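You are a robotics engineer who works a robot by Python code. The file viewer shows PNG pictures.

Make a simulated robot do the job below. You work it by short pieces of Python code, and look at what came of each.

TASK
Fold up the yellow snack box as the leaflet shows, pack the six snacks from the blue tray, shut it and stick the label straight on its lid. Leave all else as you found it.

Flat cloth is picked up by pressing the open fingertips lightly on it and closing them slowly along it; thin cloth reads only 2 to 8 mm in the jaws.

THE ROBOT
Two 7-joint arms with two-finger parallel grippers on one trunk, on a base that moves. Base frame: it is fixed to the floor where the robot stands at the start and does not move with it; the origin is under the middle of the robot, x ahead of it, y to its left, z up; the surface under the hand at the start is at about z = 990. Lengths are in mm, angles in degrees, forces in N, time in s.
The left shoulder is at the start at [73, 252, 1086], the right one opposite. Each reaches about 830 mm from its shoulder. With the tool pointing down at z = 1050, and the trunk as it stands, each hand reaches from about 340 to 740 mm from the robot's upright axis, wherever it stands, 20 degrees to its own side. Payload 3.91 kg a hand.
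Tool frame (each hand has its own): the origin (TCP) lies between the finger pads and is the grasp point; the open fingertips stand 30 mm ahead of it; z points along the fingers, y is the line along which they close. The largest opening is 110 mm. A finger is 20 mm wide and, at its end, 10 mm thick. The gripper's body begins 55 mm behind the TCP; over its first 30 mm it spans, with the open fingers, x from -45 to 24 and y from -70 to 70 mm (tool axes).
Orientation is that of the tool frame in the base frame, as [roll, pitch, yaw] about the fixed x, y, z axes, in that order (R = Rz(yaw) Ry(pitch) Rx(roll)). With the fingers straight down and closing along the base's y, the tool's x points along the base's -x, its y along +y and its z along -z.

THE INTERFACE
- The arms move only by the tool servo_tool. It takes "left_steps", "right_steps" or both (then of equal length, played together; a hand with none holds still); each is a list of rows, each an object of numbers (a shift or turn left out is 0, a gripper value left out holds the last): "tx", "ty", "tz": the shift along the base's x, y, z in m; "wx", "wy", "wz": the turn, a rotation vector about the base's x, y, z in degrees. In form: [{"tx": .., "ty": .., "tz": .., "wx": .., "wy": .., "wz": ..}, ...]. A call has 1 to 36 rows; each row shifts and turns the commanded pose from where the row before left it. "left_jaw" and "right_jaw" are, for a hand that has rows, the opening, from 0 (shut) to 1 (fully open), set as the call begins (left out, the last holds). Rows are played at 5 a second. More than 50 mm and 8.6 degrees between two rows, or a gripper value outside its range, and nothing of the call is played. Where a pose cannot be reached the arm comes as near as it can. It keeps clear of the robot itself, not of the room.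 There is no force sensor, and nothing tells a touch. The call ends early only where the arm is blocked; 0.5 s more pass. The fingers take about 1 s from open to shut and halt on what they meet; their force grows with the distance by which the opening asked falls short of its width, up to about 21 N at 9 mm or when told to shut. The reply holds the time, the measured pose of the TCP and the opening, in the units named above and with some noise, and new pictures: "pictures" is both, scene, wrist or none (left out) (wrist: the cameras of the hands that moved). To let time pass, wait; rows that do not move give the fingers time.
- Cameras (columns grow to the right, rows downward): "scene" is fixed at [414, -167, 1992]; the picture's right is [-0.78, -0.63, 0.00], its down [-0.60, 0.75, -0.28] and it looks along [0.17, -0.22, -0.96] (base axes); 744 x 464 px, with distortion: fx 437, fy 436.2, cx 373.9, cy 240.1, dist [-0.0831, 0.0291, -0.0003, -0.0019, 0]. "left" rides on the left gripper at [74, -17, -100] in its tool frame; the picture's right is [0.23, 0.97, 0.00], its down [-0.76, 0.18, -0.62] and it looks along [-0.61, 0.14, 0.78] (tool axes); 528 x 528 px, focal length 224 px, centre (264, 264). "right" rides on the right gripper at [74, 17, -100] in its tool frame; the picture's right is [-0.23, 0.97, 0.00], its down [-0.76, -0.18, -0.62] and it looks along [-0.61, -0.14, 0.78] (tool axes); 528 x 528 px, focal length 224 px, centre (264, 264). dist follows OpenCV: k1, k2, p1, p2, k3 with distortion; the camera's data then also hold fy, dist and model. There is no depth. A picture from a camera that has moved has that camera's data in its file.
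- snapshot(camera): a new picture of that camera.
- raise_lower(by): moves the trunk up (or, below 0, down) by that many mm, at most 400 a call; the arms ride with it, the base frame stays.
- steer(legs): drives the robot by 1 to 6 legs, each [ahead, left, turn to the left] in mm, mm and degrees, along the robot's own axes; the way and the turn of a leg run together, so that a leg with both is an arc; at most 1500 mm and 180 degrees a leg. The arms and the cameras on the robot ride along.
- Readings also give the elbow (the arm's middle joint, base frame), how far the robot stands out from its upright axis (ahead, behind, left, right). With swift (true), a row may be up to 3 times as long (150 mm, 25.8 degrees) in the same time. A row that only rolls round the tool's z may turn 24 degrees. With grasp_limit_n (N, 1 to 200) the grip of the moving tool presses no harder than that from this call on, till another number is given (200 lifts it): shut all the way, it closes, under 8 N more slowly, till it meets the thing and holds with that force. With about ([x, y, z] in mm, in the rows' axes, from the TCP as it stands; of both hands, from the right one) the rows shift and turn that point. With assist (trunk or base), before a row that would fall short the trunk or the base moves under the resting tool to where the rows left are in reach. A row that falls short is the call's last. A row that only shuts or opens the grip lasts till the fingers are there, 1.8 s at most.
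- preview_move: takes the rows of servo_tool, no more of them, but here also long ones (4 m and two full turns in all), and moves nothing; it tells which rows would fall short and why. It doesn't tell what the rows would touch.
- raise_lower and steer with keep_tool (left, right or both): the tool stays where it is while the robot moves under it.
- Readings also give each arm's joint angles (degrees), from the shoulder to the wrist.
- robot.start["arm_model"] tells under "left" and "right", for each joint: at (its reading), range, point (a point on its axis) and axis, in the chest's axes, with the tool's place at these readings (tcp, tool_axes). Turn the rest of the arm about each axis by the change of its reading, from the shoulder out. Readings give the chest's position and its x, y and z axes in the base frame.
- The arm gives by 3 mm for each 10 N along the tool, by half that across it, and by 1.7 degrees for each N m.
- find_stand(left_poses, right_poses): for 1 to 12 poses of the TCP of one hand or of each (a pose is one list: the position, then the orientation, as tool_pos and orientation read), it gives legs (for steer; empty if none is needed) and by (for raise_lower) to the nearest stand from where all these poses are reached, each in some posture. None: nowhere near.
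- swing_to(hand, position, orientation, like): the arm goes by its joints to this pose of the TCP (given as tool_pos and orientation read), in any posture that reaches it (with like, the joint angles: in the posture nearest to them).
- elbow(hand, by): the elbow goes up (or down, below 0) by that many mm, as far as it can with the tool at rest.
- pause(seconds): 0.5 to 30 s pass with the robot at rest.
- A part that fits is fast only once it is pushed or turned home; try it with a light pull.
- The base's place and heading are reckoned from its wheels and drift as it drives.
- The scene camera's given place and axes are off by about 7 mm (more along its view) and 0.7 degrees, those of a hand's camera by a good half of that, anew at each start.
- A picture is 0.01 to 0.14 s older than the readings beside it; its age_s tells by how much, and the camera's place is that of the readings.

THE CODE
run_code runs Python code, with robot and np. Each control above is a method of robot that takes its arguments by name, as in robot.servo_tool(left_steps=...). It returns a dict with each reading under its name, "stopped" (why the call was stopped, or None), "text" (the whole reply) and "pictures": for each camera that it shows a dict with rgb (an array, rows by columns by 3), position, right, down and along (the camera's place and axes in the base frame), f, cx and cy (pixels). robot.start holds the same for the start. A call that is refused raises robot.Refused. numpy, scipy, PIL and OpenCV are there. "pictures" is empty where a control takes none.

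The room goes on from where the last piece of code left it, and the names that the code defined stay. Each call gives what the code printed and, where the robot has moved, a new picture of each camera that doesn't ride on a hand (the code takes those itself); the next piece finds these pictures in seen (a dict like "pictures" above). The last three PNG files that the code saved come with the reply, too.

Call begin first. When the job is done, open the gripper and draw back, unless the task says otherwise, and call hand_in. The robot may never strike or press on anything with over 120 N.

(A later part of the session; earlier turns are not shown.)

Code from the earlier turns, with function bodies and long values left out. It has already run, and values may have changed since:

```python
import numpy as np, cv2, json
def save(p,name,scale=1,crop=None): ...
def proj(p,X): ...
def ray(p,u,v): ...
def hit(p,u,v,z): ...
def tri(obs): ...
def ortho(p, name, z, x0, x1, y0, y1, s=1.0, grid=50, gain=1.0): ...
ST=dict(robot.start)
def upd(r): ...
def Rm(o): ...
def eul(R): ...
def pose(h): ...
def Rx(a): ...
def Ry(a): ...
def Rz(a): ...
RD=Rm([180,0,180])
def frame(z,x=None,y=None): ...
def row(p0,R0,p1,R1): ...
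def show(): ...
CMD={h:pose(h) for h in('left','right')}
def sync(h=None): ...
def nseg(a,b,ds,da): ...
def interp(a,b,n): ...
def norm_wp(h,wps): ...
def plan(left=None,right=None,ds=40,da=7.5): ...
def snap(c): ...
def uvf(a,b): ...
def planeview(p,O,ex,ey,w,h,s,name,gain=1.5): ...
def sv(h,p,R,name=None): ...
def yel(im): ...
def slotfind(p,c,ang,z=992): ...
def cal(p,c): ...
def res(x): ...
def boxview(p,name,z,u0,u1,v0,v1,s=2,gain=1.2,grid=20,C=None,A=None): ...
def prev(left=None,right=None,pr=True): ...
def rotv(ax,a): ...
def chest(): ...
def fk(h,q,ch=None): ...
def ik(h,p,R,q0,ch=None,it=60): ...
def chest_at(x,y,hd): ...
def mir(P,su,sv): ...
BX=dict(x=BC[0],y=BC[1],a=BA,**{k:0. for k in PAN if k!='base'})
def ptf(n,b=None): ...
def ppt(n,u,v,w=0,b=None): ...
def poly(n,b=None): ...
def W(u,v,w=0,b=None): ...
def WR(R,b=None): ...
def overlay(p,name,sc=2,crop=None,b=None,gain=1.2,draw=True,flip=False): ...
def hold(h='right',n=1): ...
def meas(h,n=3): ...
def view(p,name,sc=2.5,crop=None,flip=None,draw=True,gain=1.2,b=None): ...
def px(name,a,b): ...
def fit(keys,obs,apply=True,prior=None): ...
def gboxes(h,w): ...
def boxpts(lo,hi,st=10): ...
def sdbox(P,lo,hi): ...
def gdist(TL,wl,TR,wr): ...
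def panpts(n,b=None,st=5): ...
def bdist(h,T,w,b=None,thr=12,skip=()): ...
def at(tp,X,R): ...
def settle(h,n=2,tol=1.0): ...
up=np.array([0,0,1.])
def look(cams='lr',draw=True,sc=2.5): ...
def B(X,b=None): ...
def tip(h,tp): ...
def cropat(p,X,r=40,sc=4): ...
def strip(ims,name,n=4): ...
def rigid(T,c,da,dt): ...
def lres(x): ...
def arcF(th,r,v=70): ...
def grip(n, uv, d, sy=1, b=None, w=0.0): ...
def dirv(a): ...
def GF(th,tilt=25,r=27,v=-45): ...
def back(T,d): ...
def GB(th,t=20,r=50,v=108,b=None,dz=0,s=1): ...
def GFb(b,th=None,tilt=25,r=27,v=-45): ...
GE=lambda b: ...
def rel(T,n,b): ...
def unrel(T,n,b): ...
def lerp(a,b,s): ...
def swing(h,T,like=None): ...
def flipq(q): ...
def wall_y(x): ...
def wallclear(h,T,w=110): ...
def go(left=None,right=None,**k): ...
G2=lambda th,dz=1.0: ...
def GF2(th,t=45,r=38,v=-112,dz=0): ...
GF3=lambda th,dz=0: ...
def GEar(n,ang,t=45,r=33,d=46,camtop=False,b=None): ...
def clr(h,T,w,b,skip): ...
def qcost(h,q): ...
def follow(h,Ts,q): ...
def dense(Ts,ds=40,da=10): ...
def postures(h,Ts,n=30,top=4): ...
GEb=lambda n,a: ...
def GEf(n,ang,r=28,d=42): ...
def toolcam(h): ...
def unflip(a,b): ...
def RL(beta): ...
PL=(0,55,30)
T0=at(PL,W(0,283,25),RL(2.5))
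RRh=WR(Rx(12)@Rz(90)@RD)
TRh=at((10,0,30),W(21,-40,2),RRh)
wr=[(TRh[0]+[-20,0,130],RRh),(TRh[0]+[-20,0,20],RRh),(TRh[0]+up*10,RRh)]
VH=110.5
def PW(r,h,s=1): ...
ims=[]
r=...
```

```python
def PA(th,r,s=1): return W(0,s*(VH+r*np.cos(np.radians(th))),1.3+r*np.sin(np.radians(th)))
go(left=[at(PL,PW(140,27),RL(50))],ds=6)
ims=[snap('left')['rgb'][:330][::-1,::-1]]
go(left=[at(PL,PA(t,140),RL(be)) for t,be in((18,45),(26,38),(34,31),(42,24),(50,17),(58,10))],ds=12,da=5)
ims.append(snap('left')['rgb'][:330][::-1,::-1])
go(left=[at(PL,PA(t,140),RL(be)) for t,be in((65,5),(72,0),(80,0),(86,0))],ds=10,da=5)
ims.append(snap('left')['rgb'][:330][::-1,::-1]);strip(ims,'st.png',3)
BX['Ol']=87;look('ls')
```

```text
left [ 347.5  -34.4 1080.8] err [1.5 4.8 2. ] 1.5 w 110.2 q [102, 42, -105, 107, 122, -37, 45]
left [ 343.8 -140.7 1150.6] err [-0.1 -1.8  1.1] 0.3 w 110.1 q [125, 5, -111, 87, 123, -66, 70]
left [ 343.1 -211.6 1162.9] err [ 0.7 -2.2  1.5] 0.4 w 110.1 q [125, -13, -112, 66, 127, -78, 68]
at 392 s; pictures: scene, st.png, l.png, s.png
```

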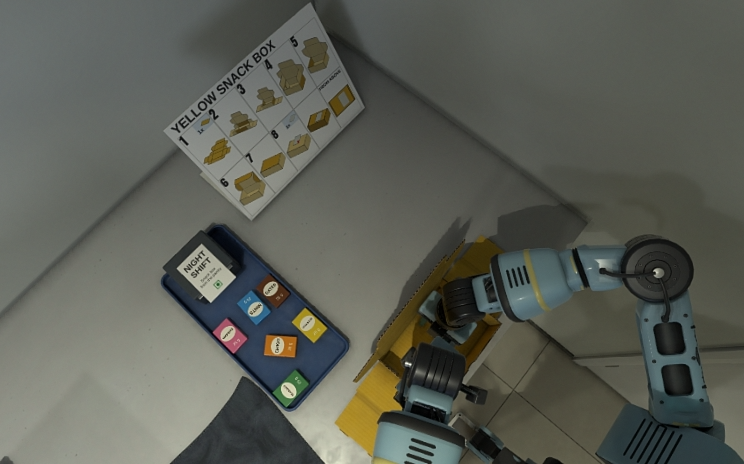

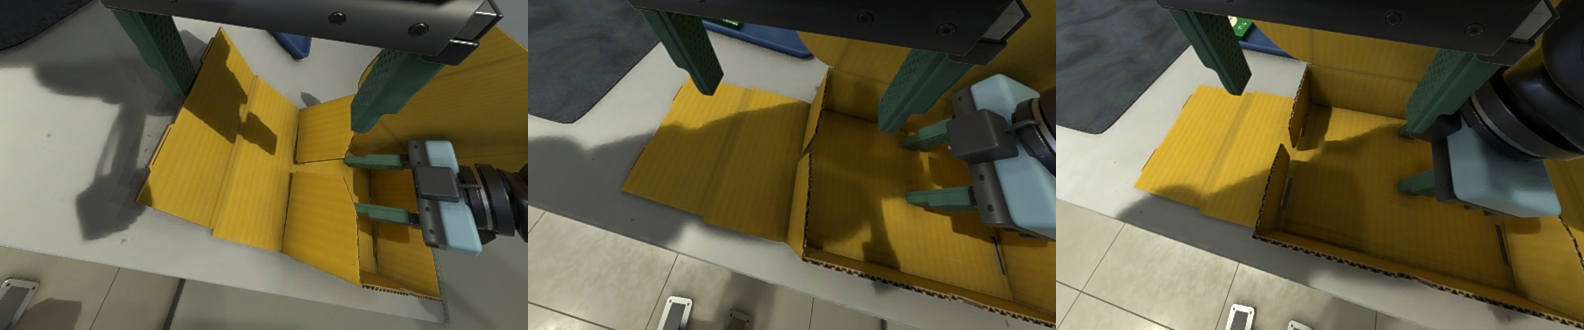

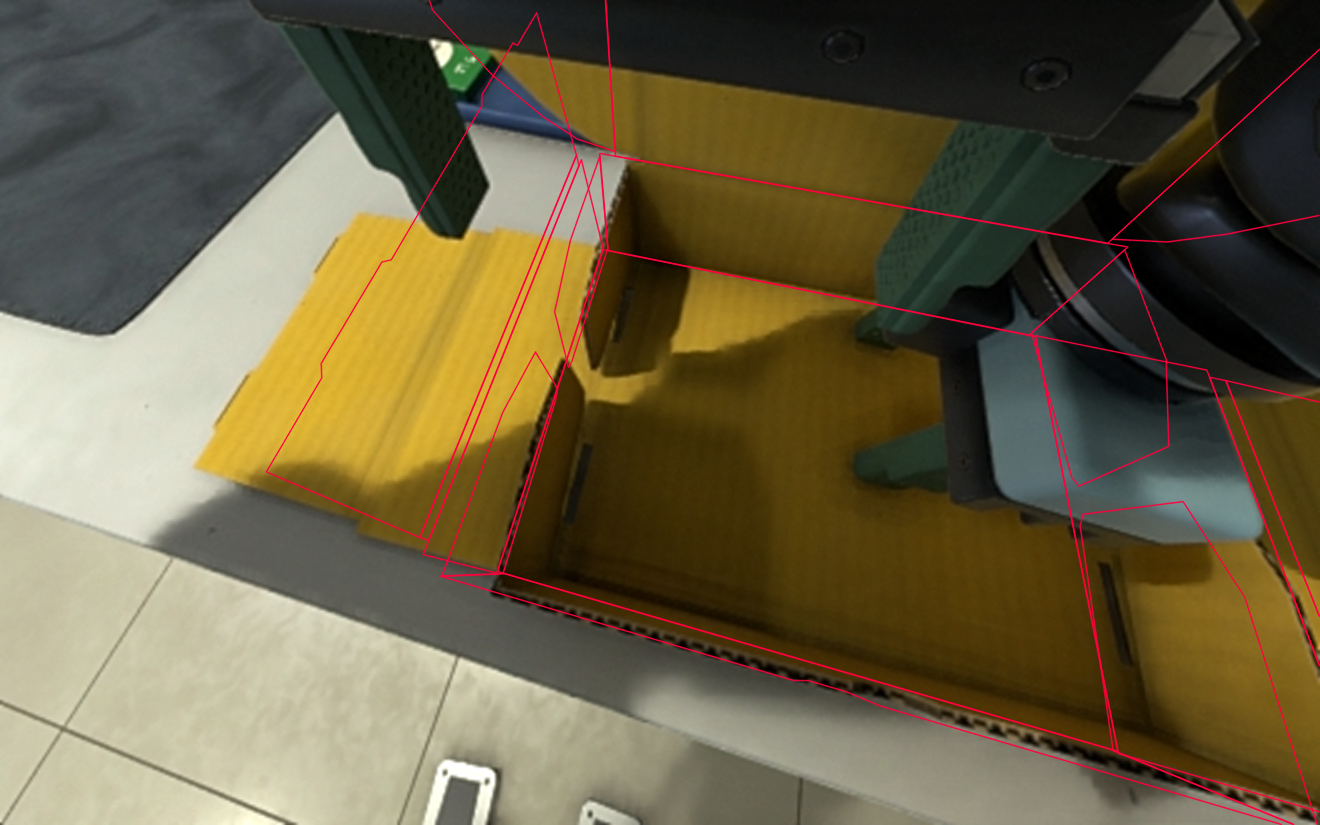

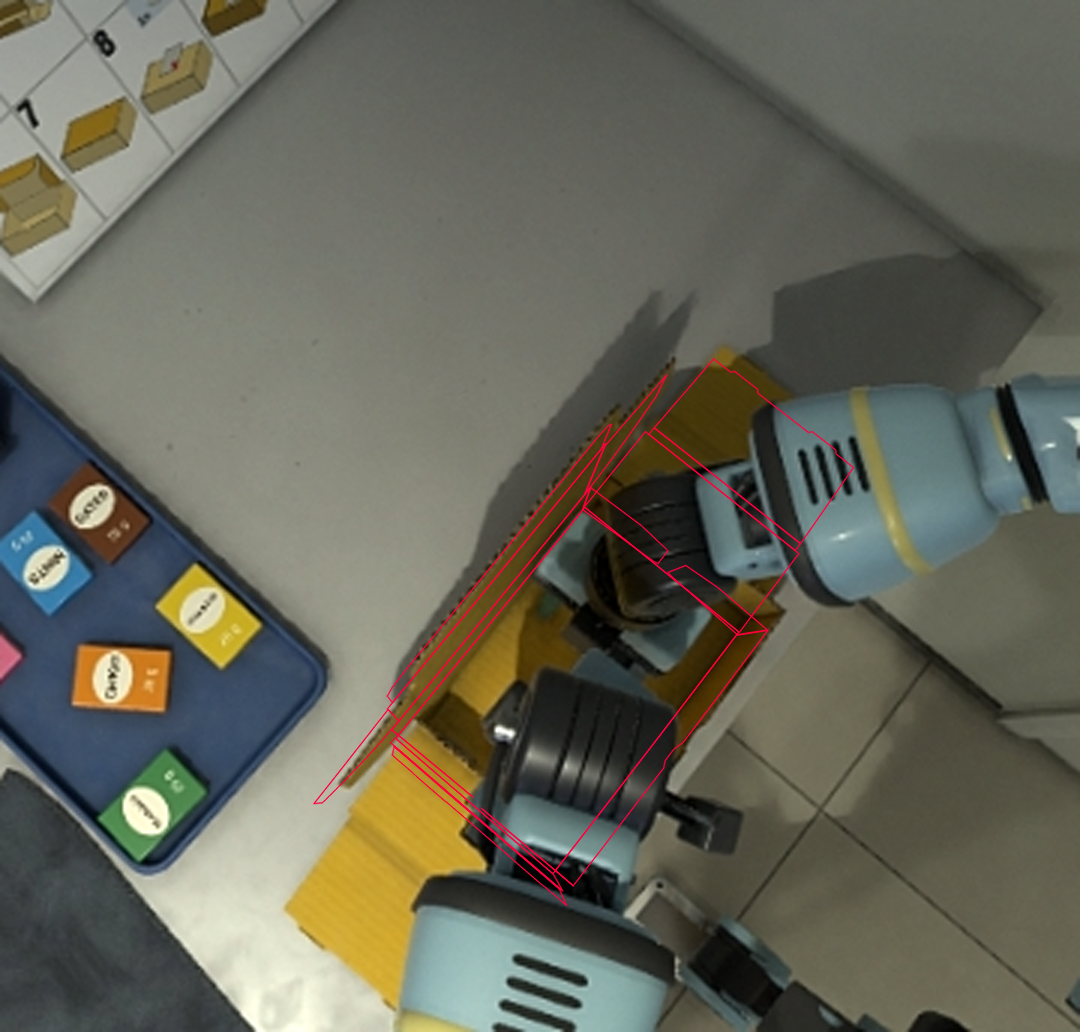

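```python
BX['Ol']=0
def PLw(w): return (0,w/2,30)
PL=PLw(80)
go(left=[(CMD['left'][0]+[0,60,0],None),at(PL,W(0,275,110),RL(3.2)),at(PL,W(0,275,30),RL(3.2))],lj=80,ds=25);settle('left',1)
look('l')
```

```text
left [ 346.5  -38.5 1052.3] err [ 0.4 -0.6 -0.3] 0.4 w 79.9 q [121, 14, -123, 99, 113, -59, 70]
left settled err [ 0.04 -1.08  0.01] 0.28
at 396 s; pictures: scene, l.png
```

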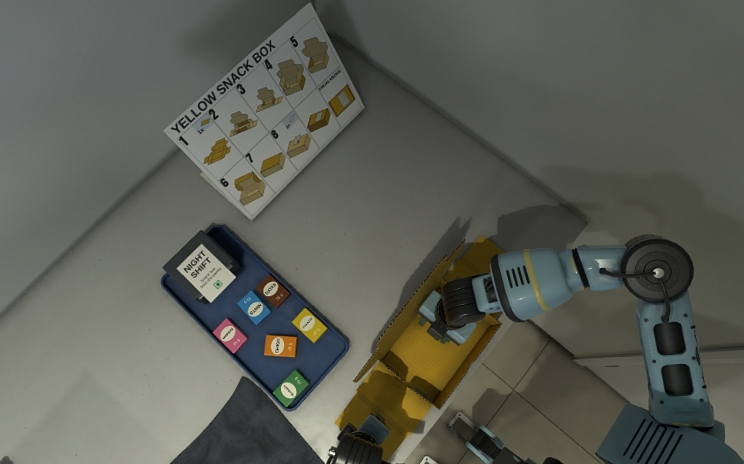

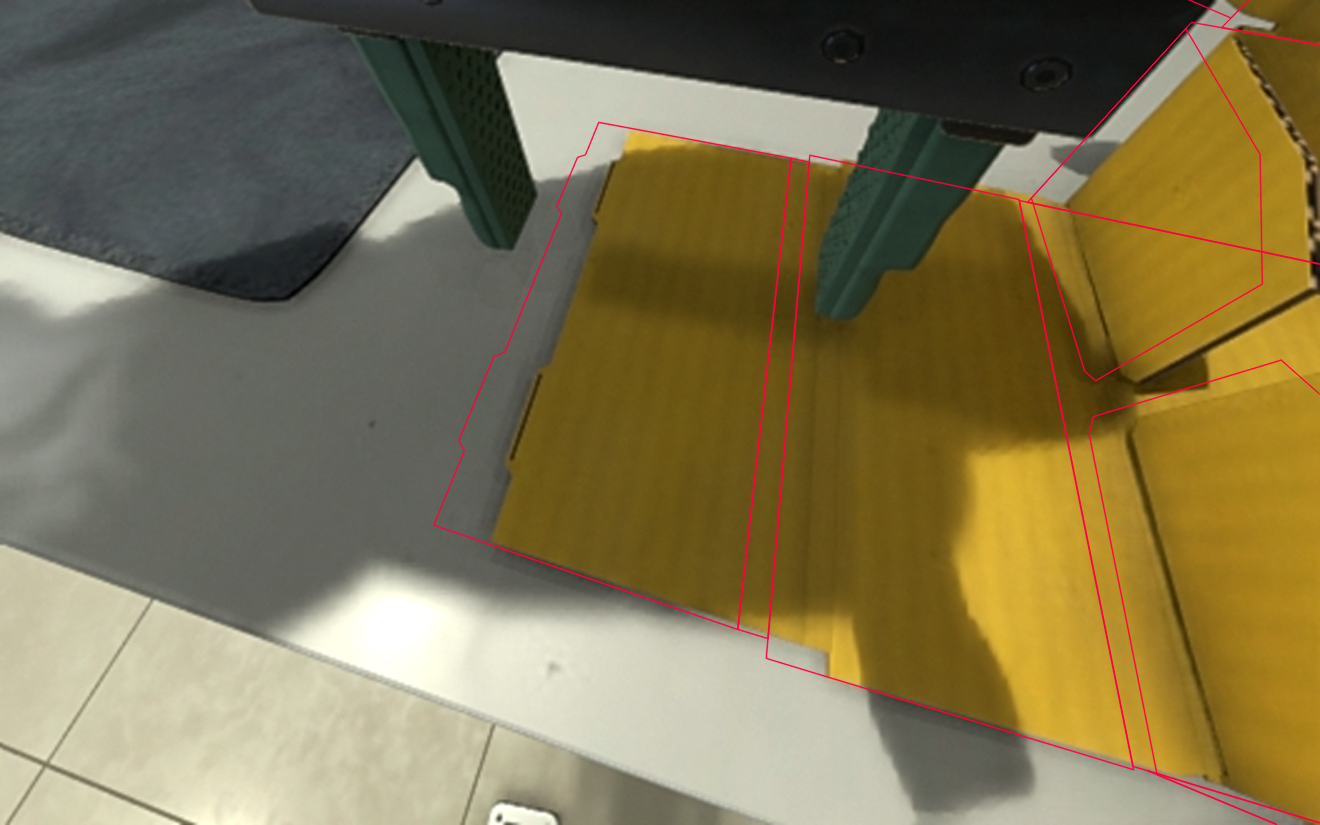

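```python
fit(['x','y','a','Ol'],[('l','Il',(-67.5,274,1),(492,541)),('l','Il',(67.5,274,1),(631,130)),('l','Ol',(-75,191,1),(829,676)),('l','eBl',(134,180,0),(1312,286)),('l','B',(153,110,0),(1238,30)),('l','base',(74.5,111,1),(1067,207))])
def touch_tip(h,P,Rf,s,v0=281,v1=262,z=-1):
    go(**{h:[at(P,W(0,s*v0,8),Rf),at(P,W(0,s*v0,z),Rf)]},ds=8,quiet=True)
    vs=[]
    for v in np.arange(v0-2,v1,-2.):
        go(**{h:[at(P,W(0,s*v,z),Rf)]},ds=8,quiet=True);X=B(tip(h,P));vs.append(s*X[1]);print(v,X)
        if s*X[1]-v>3 and len(vs)>1 and vs[-2]-vs[-1]<1: return vs[-1]
vc=touch_tip('left',PL,RL(3.2),1);print(vc)
VH=vc-160.5
ims=[]
for r,h,be in((156,4,3.2),(156,9,8),(156,14,20),(156,20,35),(156,27,50),(156.5,33,63),(156.5,38,75)):
    go(left=[at(PL,PW(r,h),RL(be))],ds=8,da=5,quiet=True);X=B(tip('left',PL));print(h,X,np.hypot(X[1]-VH,X[2]).round(1))
    ims.append(snap('left')['rgb'][:330][::-1,::-1])
strip(ims[1:],'st.png',3);show()
```

```text
{'x': 343.7, 'y': -288.0, 'a': -0.4, 'Ol': -0.3} res [1.0, 1.4, 1.5, -1.0, -0.9, 0.2, -6.0, -2.4, -0.0, 1.2, 2.9, 1.3]
279.0 [  0.43 276.97   1.98]
277.0 [ -0.07 277.27  -1.22]
275.0 [ -1.66 276.15   0.18]
273.0 [ -0.67 273.72   0.25]
271.0 [ -1.56 274.02   0.28]
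274.0225678642995
4 [ -0.55 274.14   3.72] 160.7
9 [ -1.51 273.74   9.  ] 160.5
14 [ -1.84 272.17  16.47] 159.5
20 [  0.14 268.23  21.96] 156.3
27 [ -1.34 267.38  27.57] 156.3
33 [ -0.7  266.19  34.76] 156.6
38 [ -0.34 266.28  40.13] 157.9
left [345.5, -3.3, 1077.0] [-105.2, 0.0, 179.7] w 80.1 q [74.1, 51.0, -82.8, 104.8, 146.7, -36.5, 9.3] elb [144.6, 408.2, 1170.7]
right [362.8, -312.9, 1024.3] [180.0, 11.8, -91.1] w 50.2 q [-55.8, 138.2, 43.9, 105.0, 113.8, -50.7, -43.3] elb [168.2, -539.6, 1357.4]
base [-75.4, -81.9, -0.3] out [494.0, 280.0, 563.0, 539.0] chest [-92.7, -82.7, 1261.8] trunk [-513.0, 2.0] clock 406.6
at 407 s; pictures: scene, st.png
```

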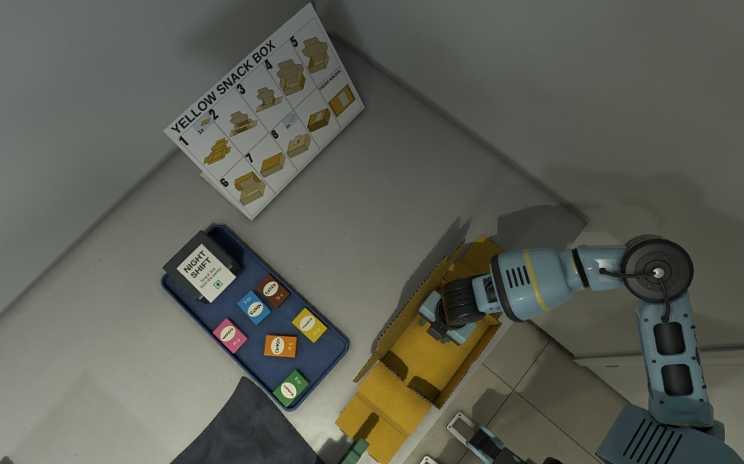

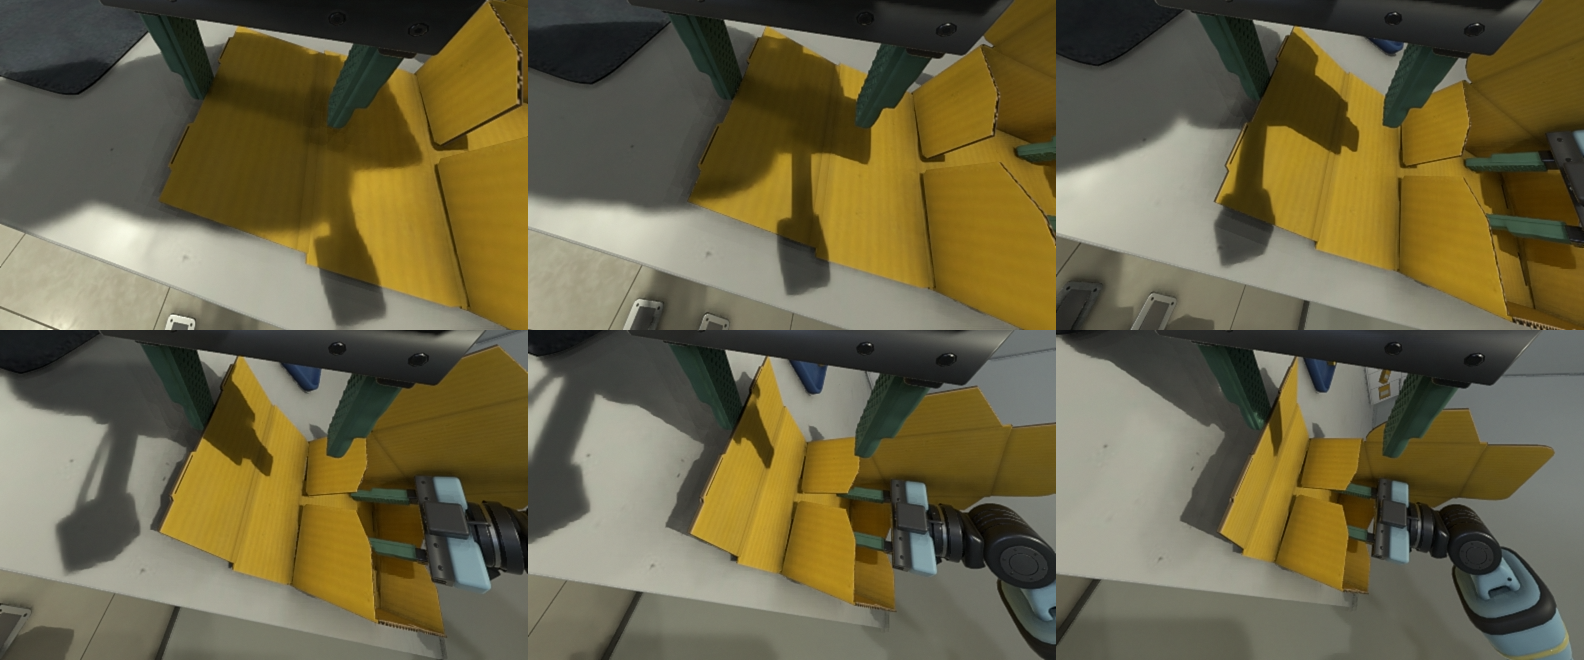

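```python
ims=[]
for r in(150,142,130):
    go(left=[at(PL,PA(14,r),RL(73))],ds=5);ims.append(snap('left')['rgb'][:330][::-1,::-1])
strip(ims,'st.png',3)
BX['Ol']=15;look('l')
```

```text
left [ 344.2  -11.4 1076.3] err [-1.6  0.6  1.3] 0.3 w 80.0 q [74, 50, -82, 105, 141, -36, 15]
left [ 343.   -19.5 1072.8] err [-2.8  0.3 -0.3] 0.3 w 80.0 q [74, 49, -82, 105, 141, -35, 15]
left [ 343.9  -32.6 1071.1] err [-1.8 -1.2  0.9] 0.3 w 80.1 q [74, 47, -82, 105, 140, -34, 16]
at 409 s; pictures: scene, st.png, l.png
```

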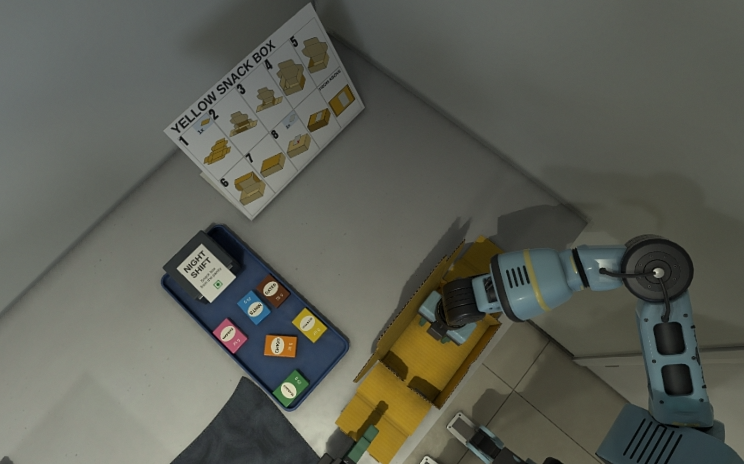

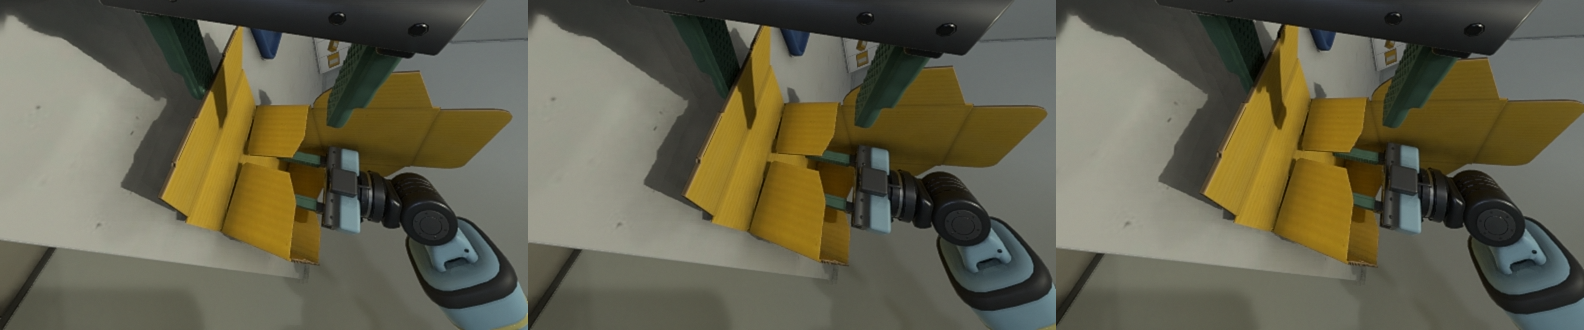

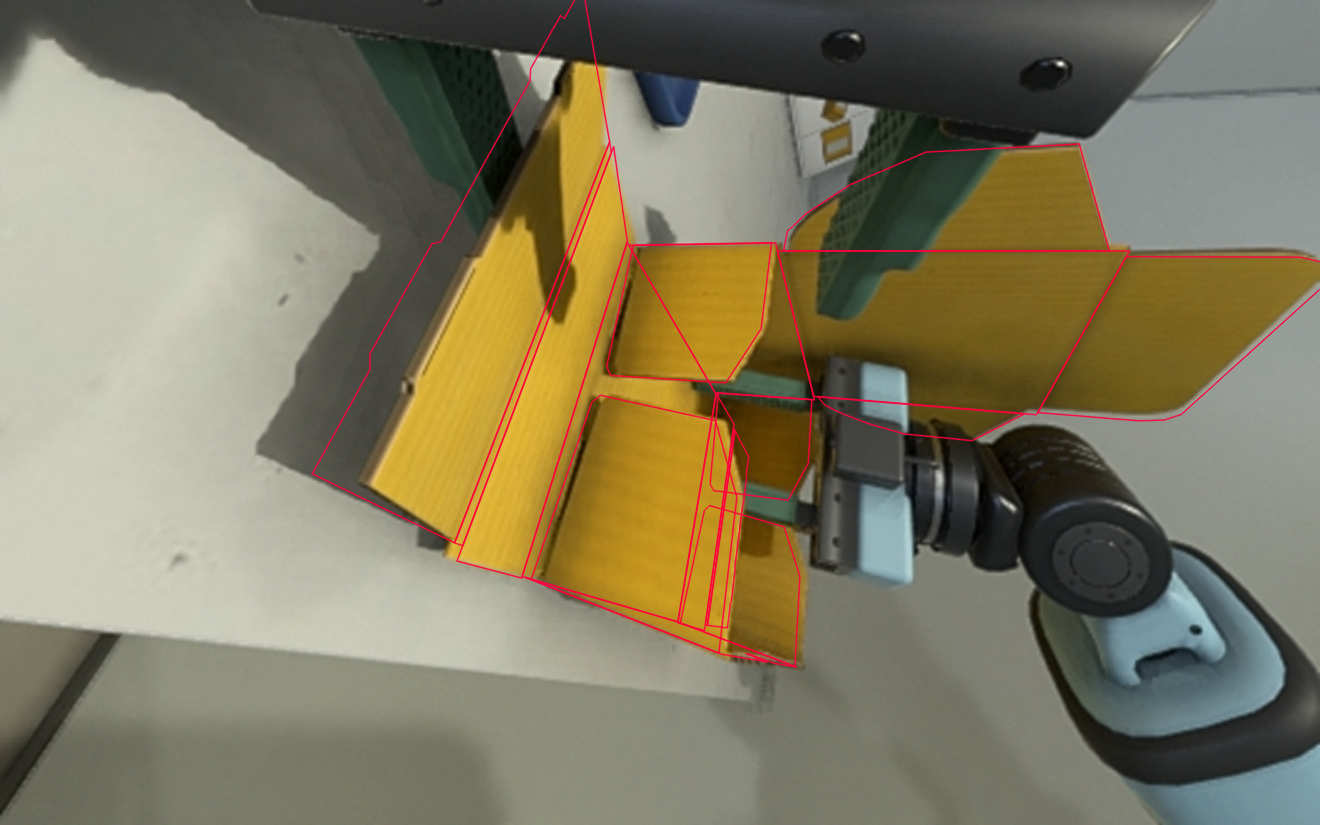

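```python
PL=PLw(40)
go(left=[at(PL,PA(22,130),RL(66))],lj=40,ds=10)
seq=[(30,58),(38,50),(46,42),(54,34),(62,26),(70,18),(78,10),(85,4),(91,0),(94,0)]
print(gdist(at(PL,PA(94,130),RL(0)),40,pose('right'),50))
ims=[]
for part in(seq[:4],seq[4:7],seq[7:]):
    go(left=[at(PL,PA(t,130),RL(be)) for t,be in part],ds=10,da=5);ims.append(snap('left')['rgb'][:330][::-1,::-1])
strip(ims,'st.png',3)
BX.update(Ol=90,Sl=8,Il=8);look('ls')
```

```text
left [ 343.2  -36.3 1071.2] err [-2.4 -1.6  0.3] 0.3 w 40.4 q [82, 46, -89, 106, 133, -33, 26]
(42.8, 'body', 'j6')
left [ 343.2  -99.4 1133.8] err [-2.  -1.5  0.9] 0.3 w 40.4 q [115, 26, -107, 103, 117, -46, 66]
left [ 342.5 -160.9 1152.6] err [-2.2  1.1  0.7] 0.3 w 40.4 q [123, 2, -109, 83, 122, -67, 72]
left [ 342.7 -202.9 1151.7] err [-1.6  0.7  0.3] 0.1 w 40.4 q [122, -11, -110, 68, 122, -78, 71]
at 416 s; pictures: scene, st.png, l.png, s.png
```

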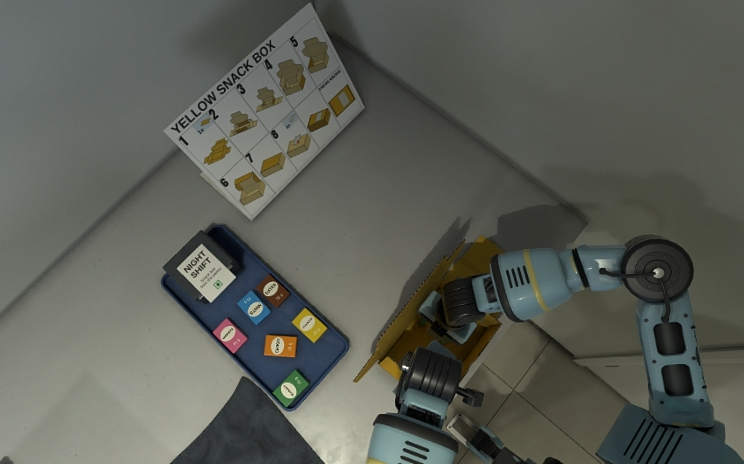

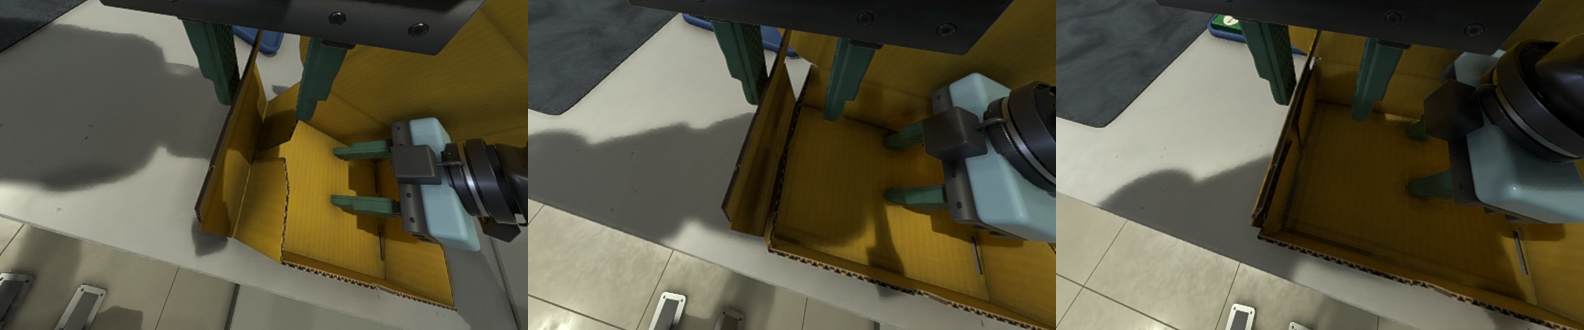

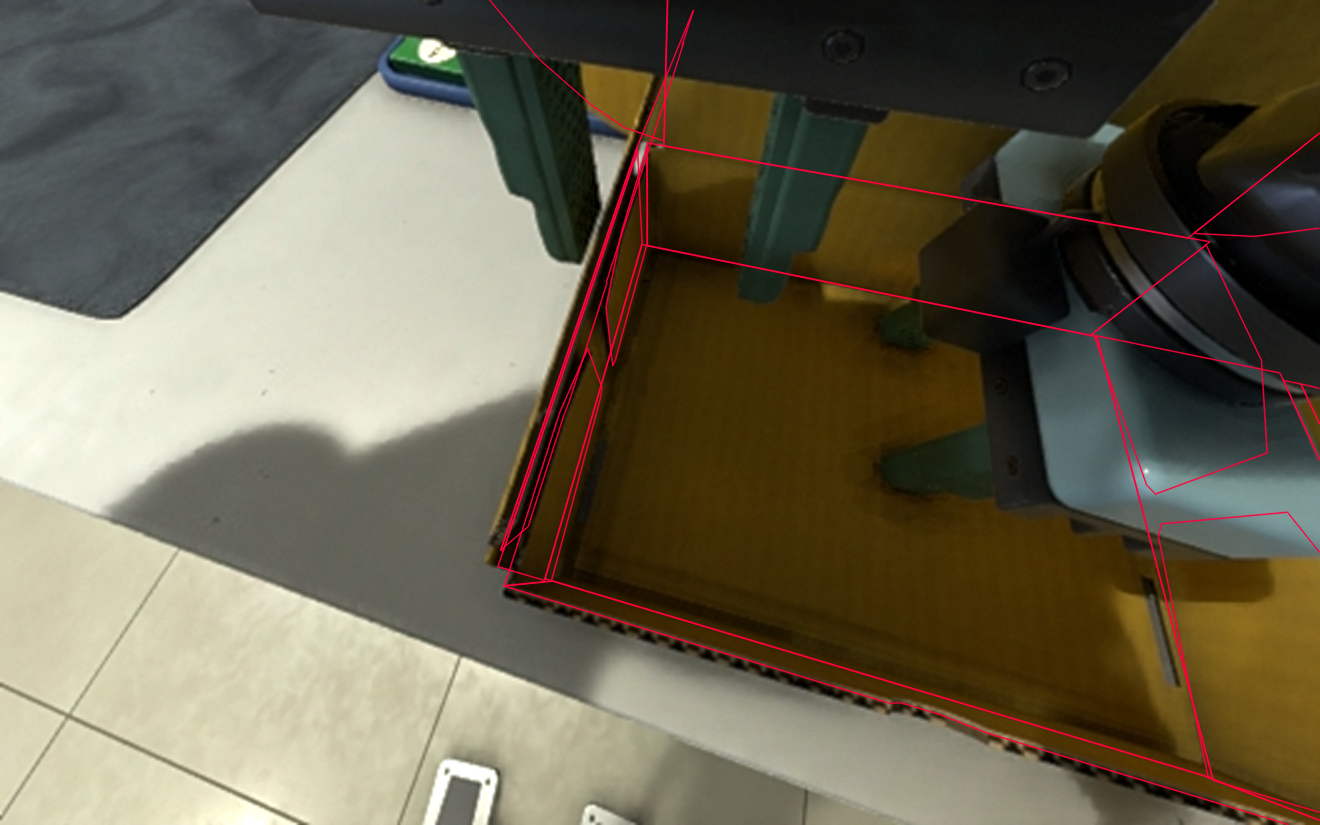

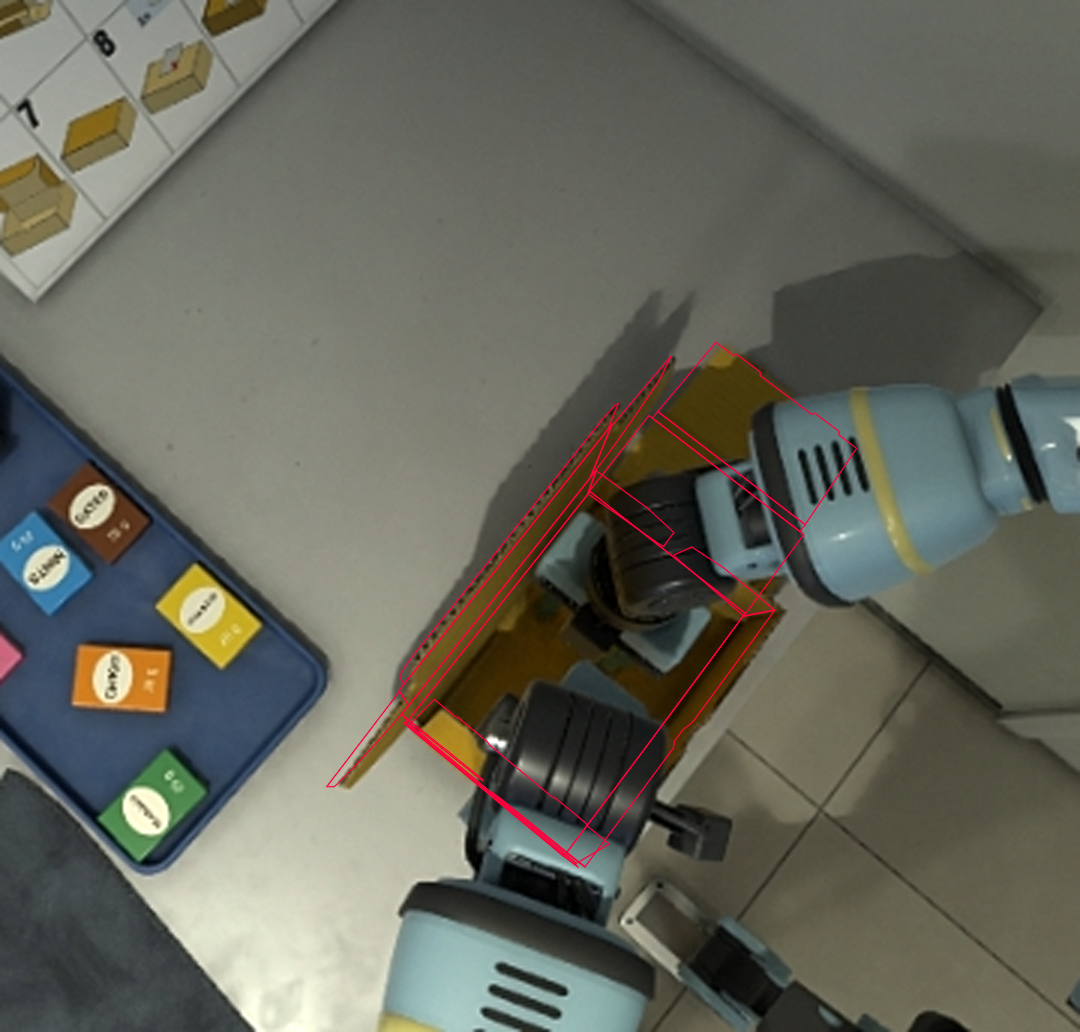

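```python
go(left=[at(PL,PA(t,130),RL(be)) for t,be in((85,4),(75,12),(65,20),(55,25))],ds=12,da=6)
go(left=[(CMD['left'][0]+[0,5,70],None)],ds=20)
TRh=at((10,0,30),W(12,-48,2),RRh)
go(right=[(CMD['right'][0]+up*14,None),(TRh[0]+up*9,RRh),(TRh[0]-up*5,RRh)],ds=10)
WJ=62;Qb=(0,-WJ/2-10,30);Qp=(0,-WJ/2,30)
go(left=[at(Qb,W(0,215,185),RL(0)),at(Qb,W(0,215,120),RL(0))],lj=WJ,ds=20);settle('left',1)
BX.update(Ol=55,B=89);look('ls')
```

```text
left [ 343.9 -105.5 1133.5] err [-1.2 -0.1 -0.3] 0.2 w 39.9 q [118, 20, -109, 99, 117, -53, 69]
left [ 345.   -99.4 1204.5] err [-0.1  1.   0.7] 0.3 w 39.9 q [123, 21, -104, 96, 123, -61, 68]
right [ 356.3 -333.6 1023.8] err [ 0.9 -1.   5. ] 0.2 w 49.5 q [-55, 135, 43, 106, 113, -51, -46]
left [ 344.1  -33.6 1140.5] err [-1.6 -1.6  0.1] 0.2 w 62.1 q [126, 17, -114, 97, 117, -73, 70]
left settled err [-0.66 -0.15  0.9 ] 0.23
at 425 s; pictures: scene, l.png, s.png
```

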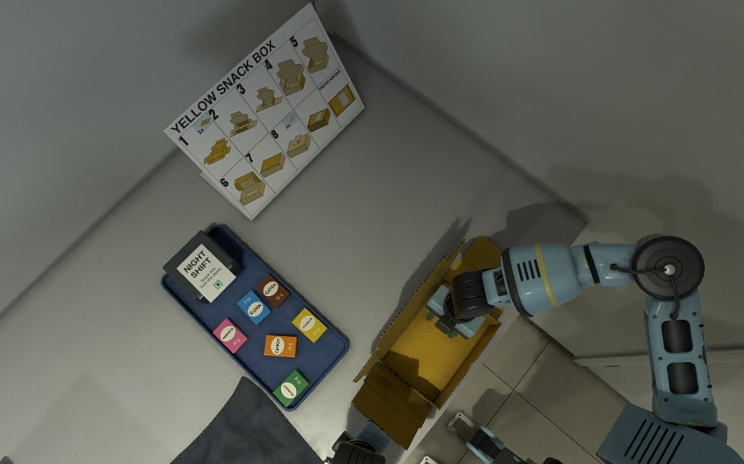

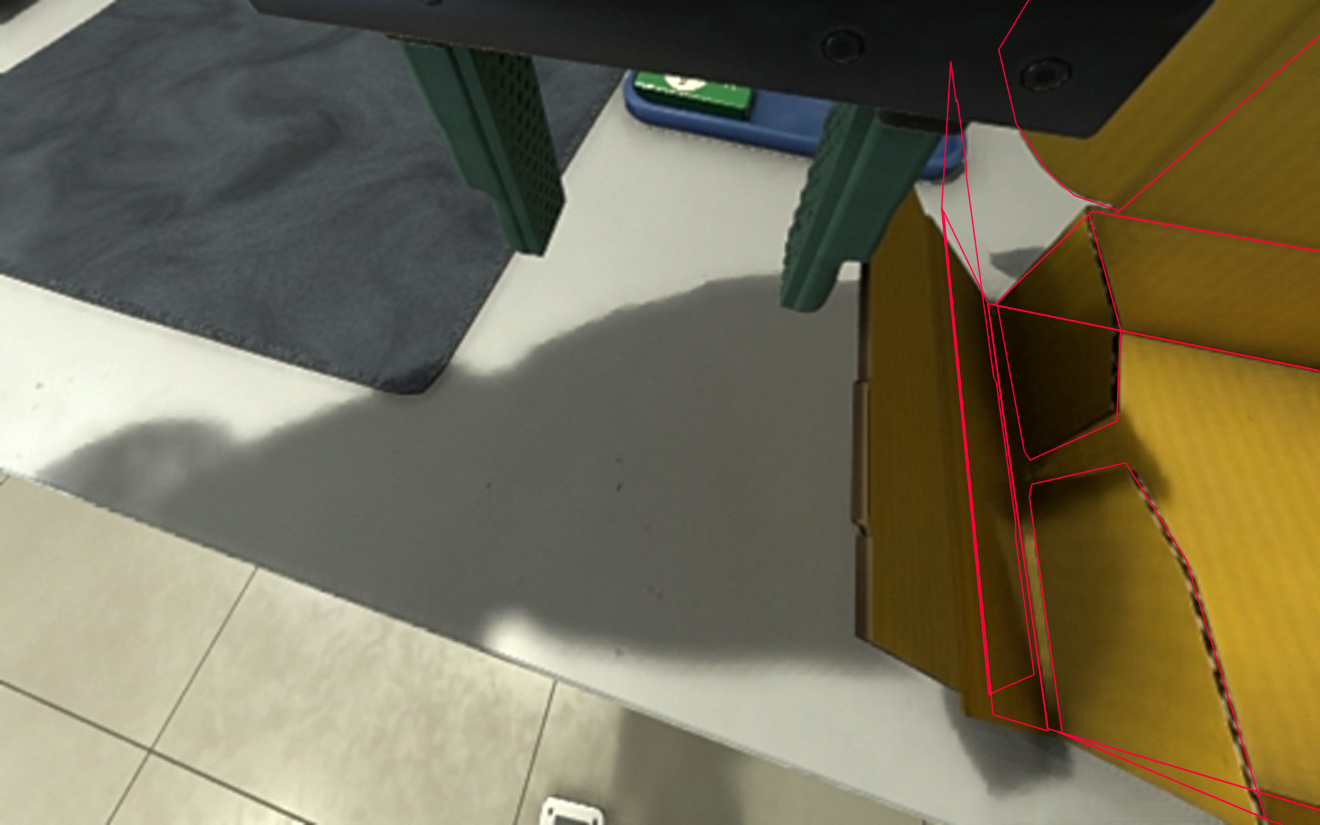

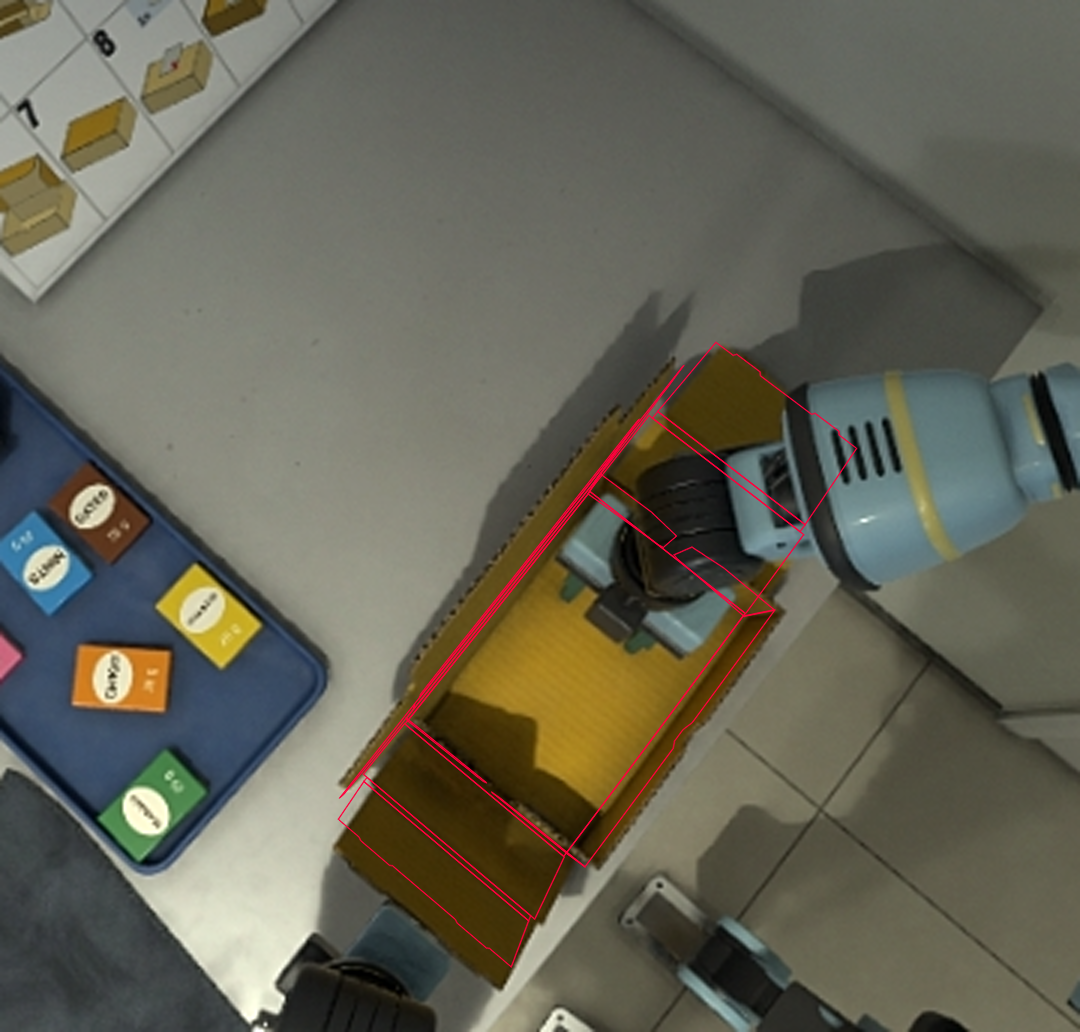

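```python
BX['Il']=0
fit(['x','y','Ol','Sl','B'],[('l','Il',(-67.5,274,0),(864,637)),('l','Ol',(-75,191,0),(964,713)),('l','eFl',(-134,180,0),(1128,466)),('l','eBl',(134,180,0),(1114,417)),('l','B',(153,110,0),(1089,208)),('l','base',(74.5,111,1),(997,303))])
def PA(th,r,s=1): return W(0,s*(113+r*np.cos(np.radians(th))),1.3+r*np.sin(np.radians(th)))
def PR(ph,rho,s=1,c=(110,81)): return W(0,s*(c[0]-rho*np.sin(np.radians(ph))),c[1]+rho*np.cos(np.radians(ph)))
seqA=[at(Qb,W(0,212,100),RL(0))]+[at(Qb,PA(t,137),RL(0)) for t in(50,58,66,74,82,88,93)]
seqB=[at(Qb,PR(ph,57.5),RL(0)) for ph in(15,25,35,45,55,65,75,85)]
print(min(gdist(T,WJ,pose('right'),50) for T in seqB[::2]+seqB[-1:]))
if prev(left=seqA+seqB):
    ims=[]
    for part in(seqA,seqB[:4],seqB[4:]):
        go(left=part,ds=8);ims.append(snap('left')['rgb'][:330][::-1,::-1])
    strip(ims,'st.png',3);BX.update(Ol=90,Sl=45,Il=43);look('lr')
```

```text
{'x': 342.0, 'y': -287.6, 'Ol': 50.5, 'Sl': 7.8, 'B': 87.1} res [-0.2, 2.5, 0.2, -0.6, 1.2, -0.7, -1.9, -0.0, -0.3, -0.3, 1.9, -1.2]
(63.3, 'F-', 'box')
every row is in reach
left [ 345.7 -139.2 1159.1] err [2.5 1.5 0.6] 0.3 w 61.8 q [124, 0, -110, 81, 121, -77, 72]
left [ 344.9 -176.4 1143. ] err [2.  0.8 0.9] 0.1 w 61.5 q [122, -6, -110, 74, 121, -77, 72]
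left [ 344.  -193.3 1106.7] err [1.2 0.5 0.3] 0.4 w 62.3 q [118, -9, -112, 72, 119, -74, 73]
at 434 s; pictures: scene, st.png, l.png, r.png
```

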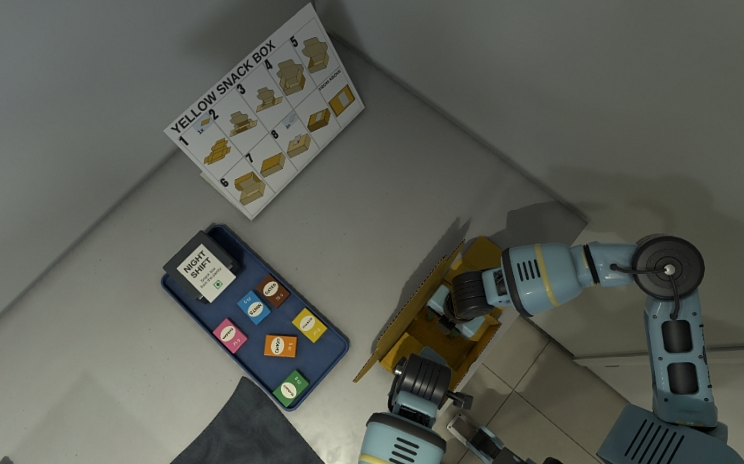

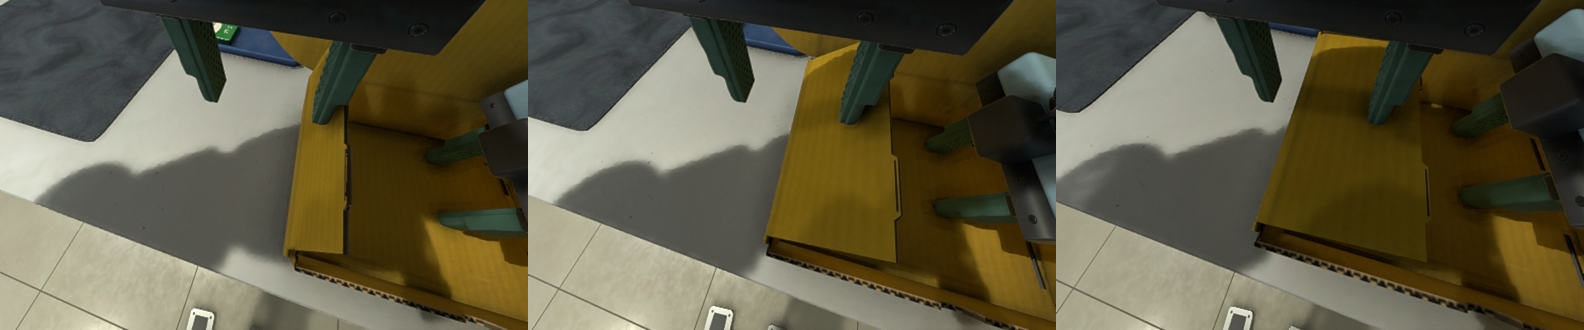

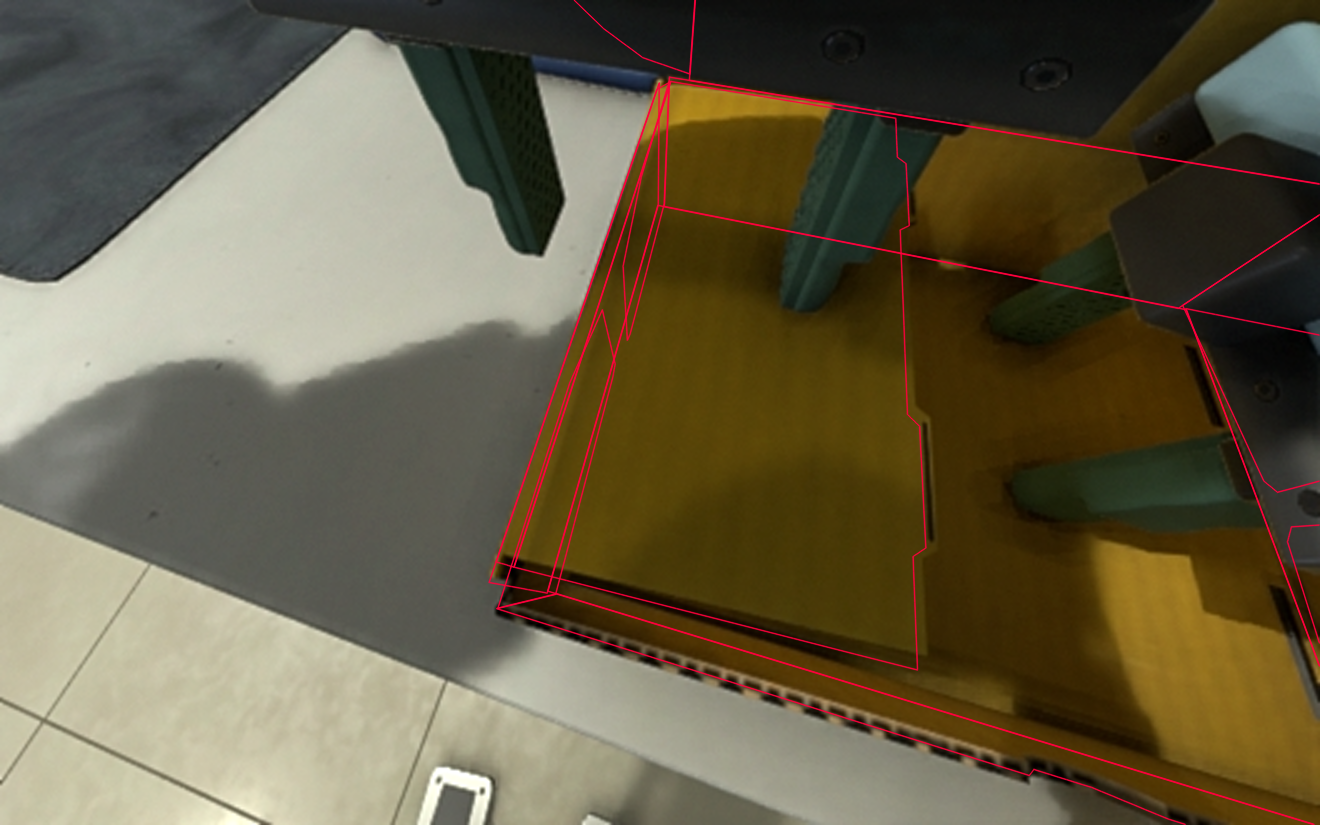

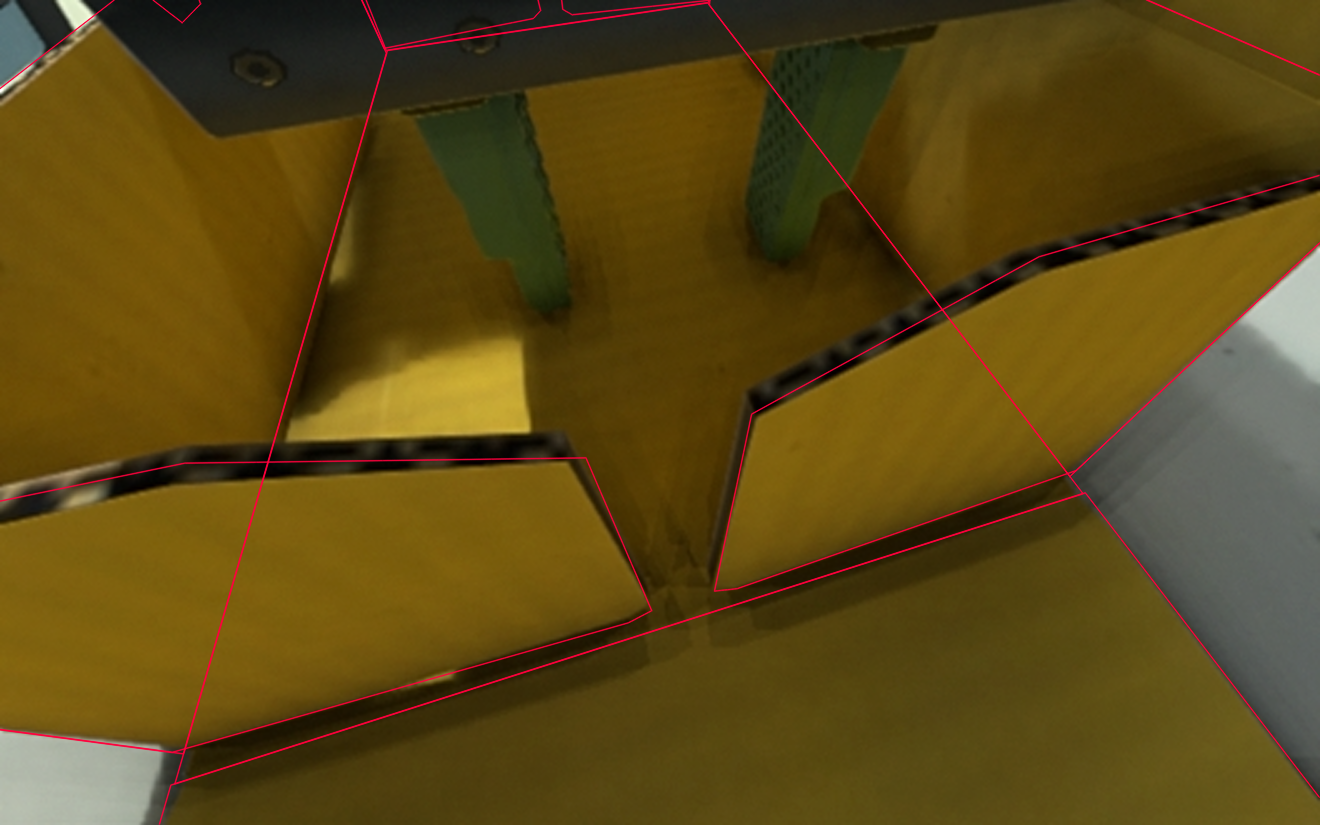

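```python
def PI(ph,s=1,d=46):
    n='l' if s>0 else 'r'
    return ppt('I'+n,0,s*(198+d),-1.4,dict(BX,**{'O'+n:90,'S'+n:ph/2,'I'+n:ph/2}))
print([np.round(B(PI(p))[1:],1).tolist() for p in(85,90,100,120,140,160,170,180)],B(tip('left',Qp)))
go(left=[at(Qp,PI(p),RL(0)) for p in(92,100,108,116,124)],ds=6)
ims=[snap('left')['rgb'][:330][::-1,::-1]]
w=WJ
for ph in(132,140,148,155):
    X=PI(ph);w2=min(w,round(121-B(X)[1]))
    go(left=[at((0,-w2/2,30),X,RL(0))],ds=6,quiet=True);go(lj=w2,quiet=True);w=w2
    print(ph,w,ST['left_width'],B(tip('left',(0,-ST['left_width']/2,30))),B(X))
    if ph in(140,155): ims.append(snap('left')['rgb'][:330][::-1,::-1])
strip(ims,'st.png',3);BX.update(Sl=77,Il=78);look('l')
```

```text
[[62.6, 89.6], [62.1, 85.3], [62.1, 76.9], [66.4, 60.7], [75.8, 47.1], [89.1, 37.5], [96.7, 34.6], [104.6, 33.0]] [ 1.35 63.11 86.46]
left [ 344.5 -189.3 1079. ] err [ 1.7 -0.6  0.9] 0.4 w 62.3 q [117, -9, -114, 73, 118, -71, 73]
132 50 50.7 [ 2.22 70.72 52.89] [ 0.   71.48 52.11]
140 45 45.8 [ 2.66 73.72 49.12] [-0.   75.78 47.06]
148 40 39.9 [ 1.13 80.21 42.6 ] [ 0.   80.71 42.66]
155 36 36.9 [ 2.12 85.57 41.07] [-0.   85.46 39.42]
at 441 s; pictures: scene, st.png, l.png
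```

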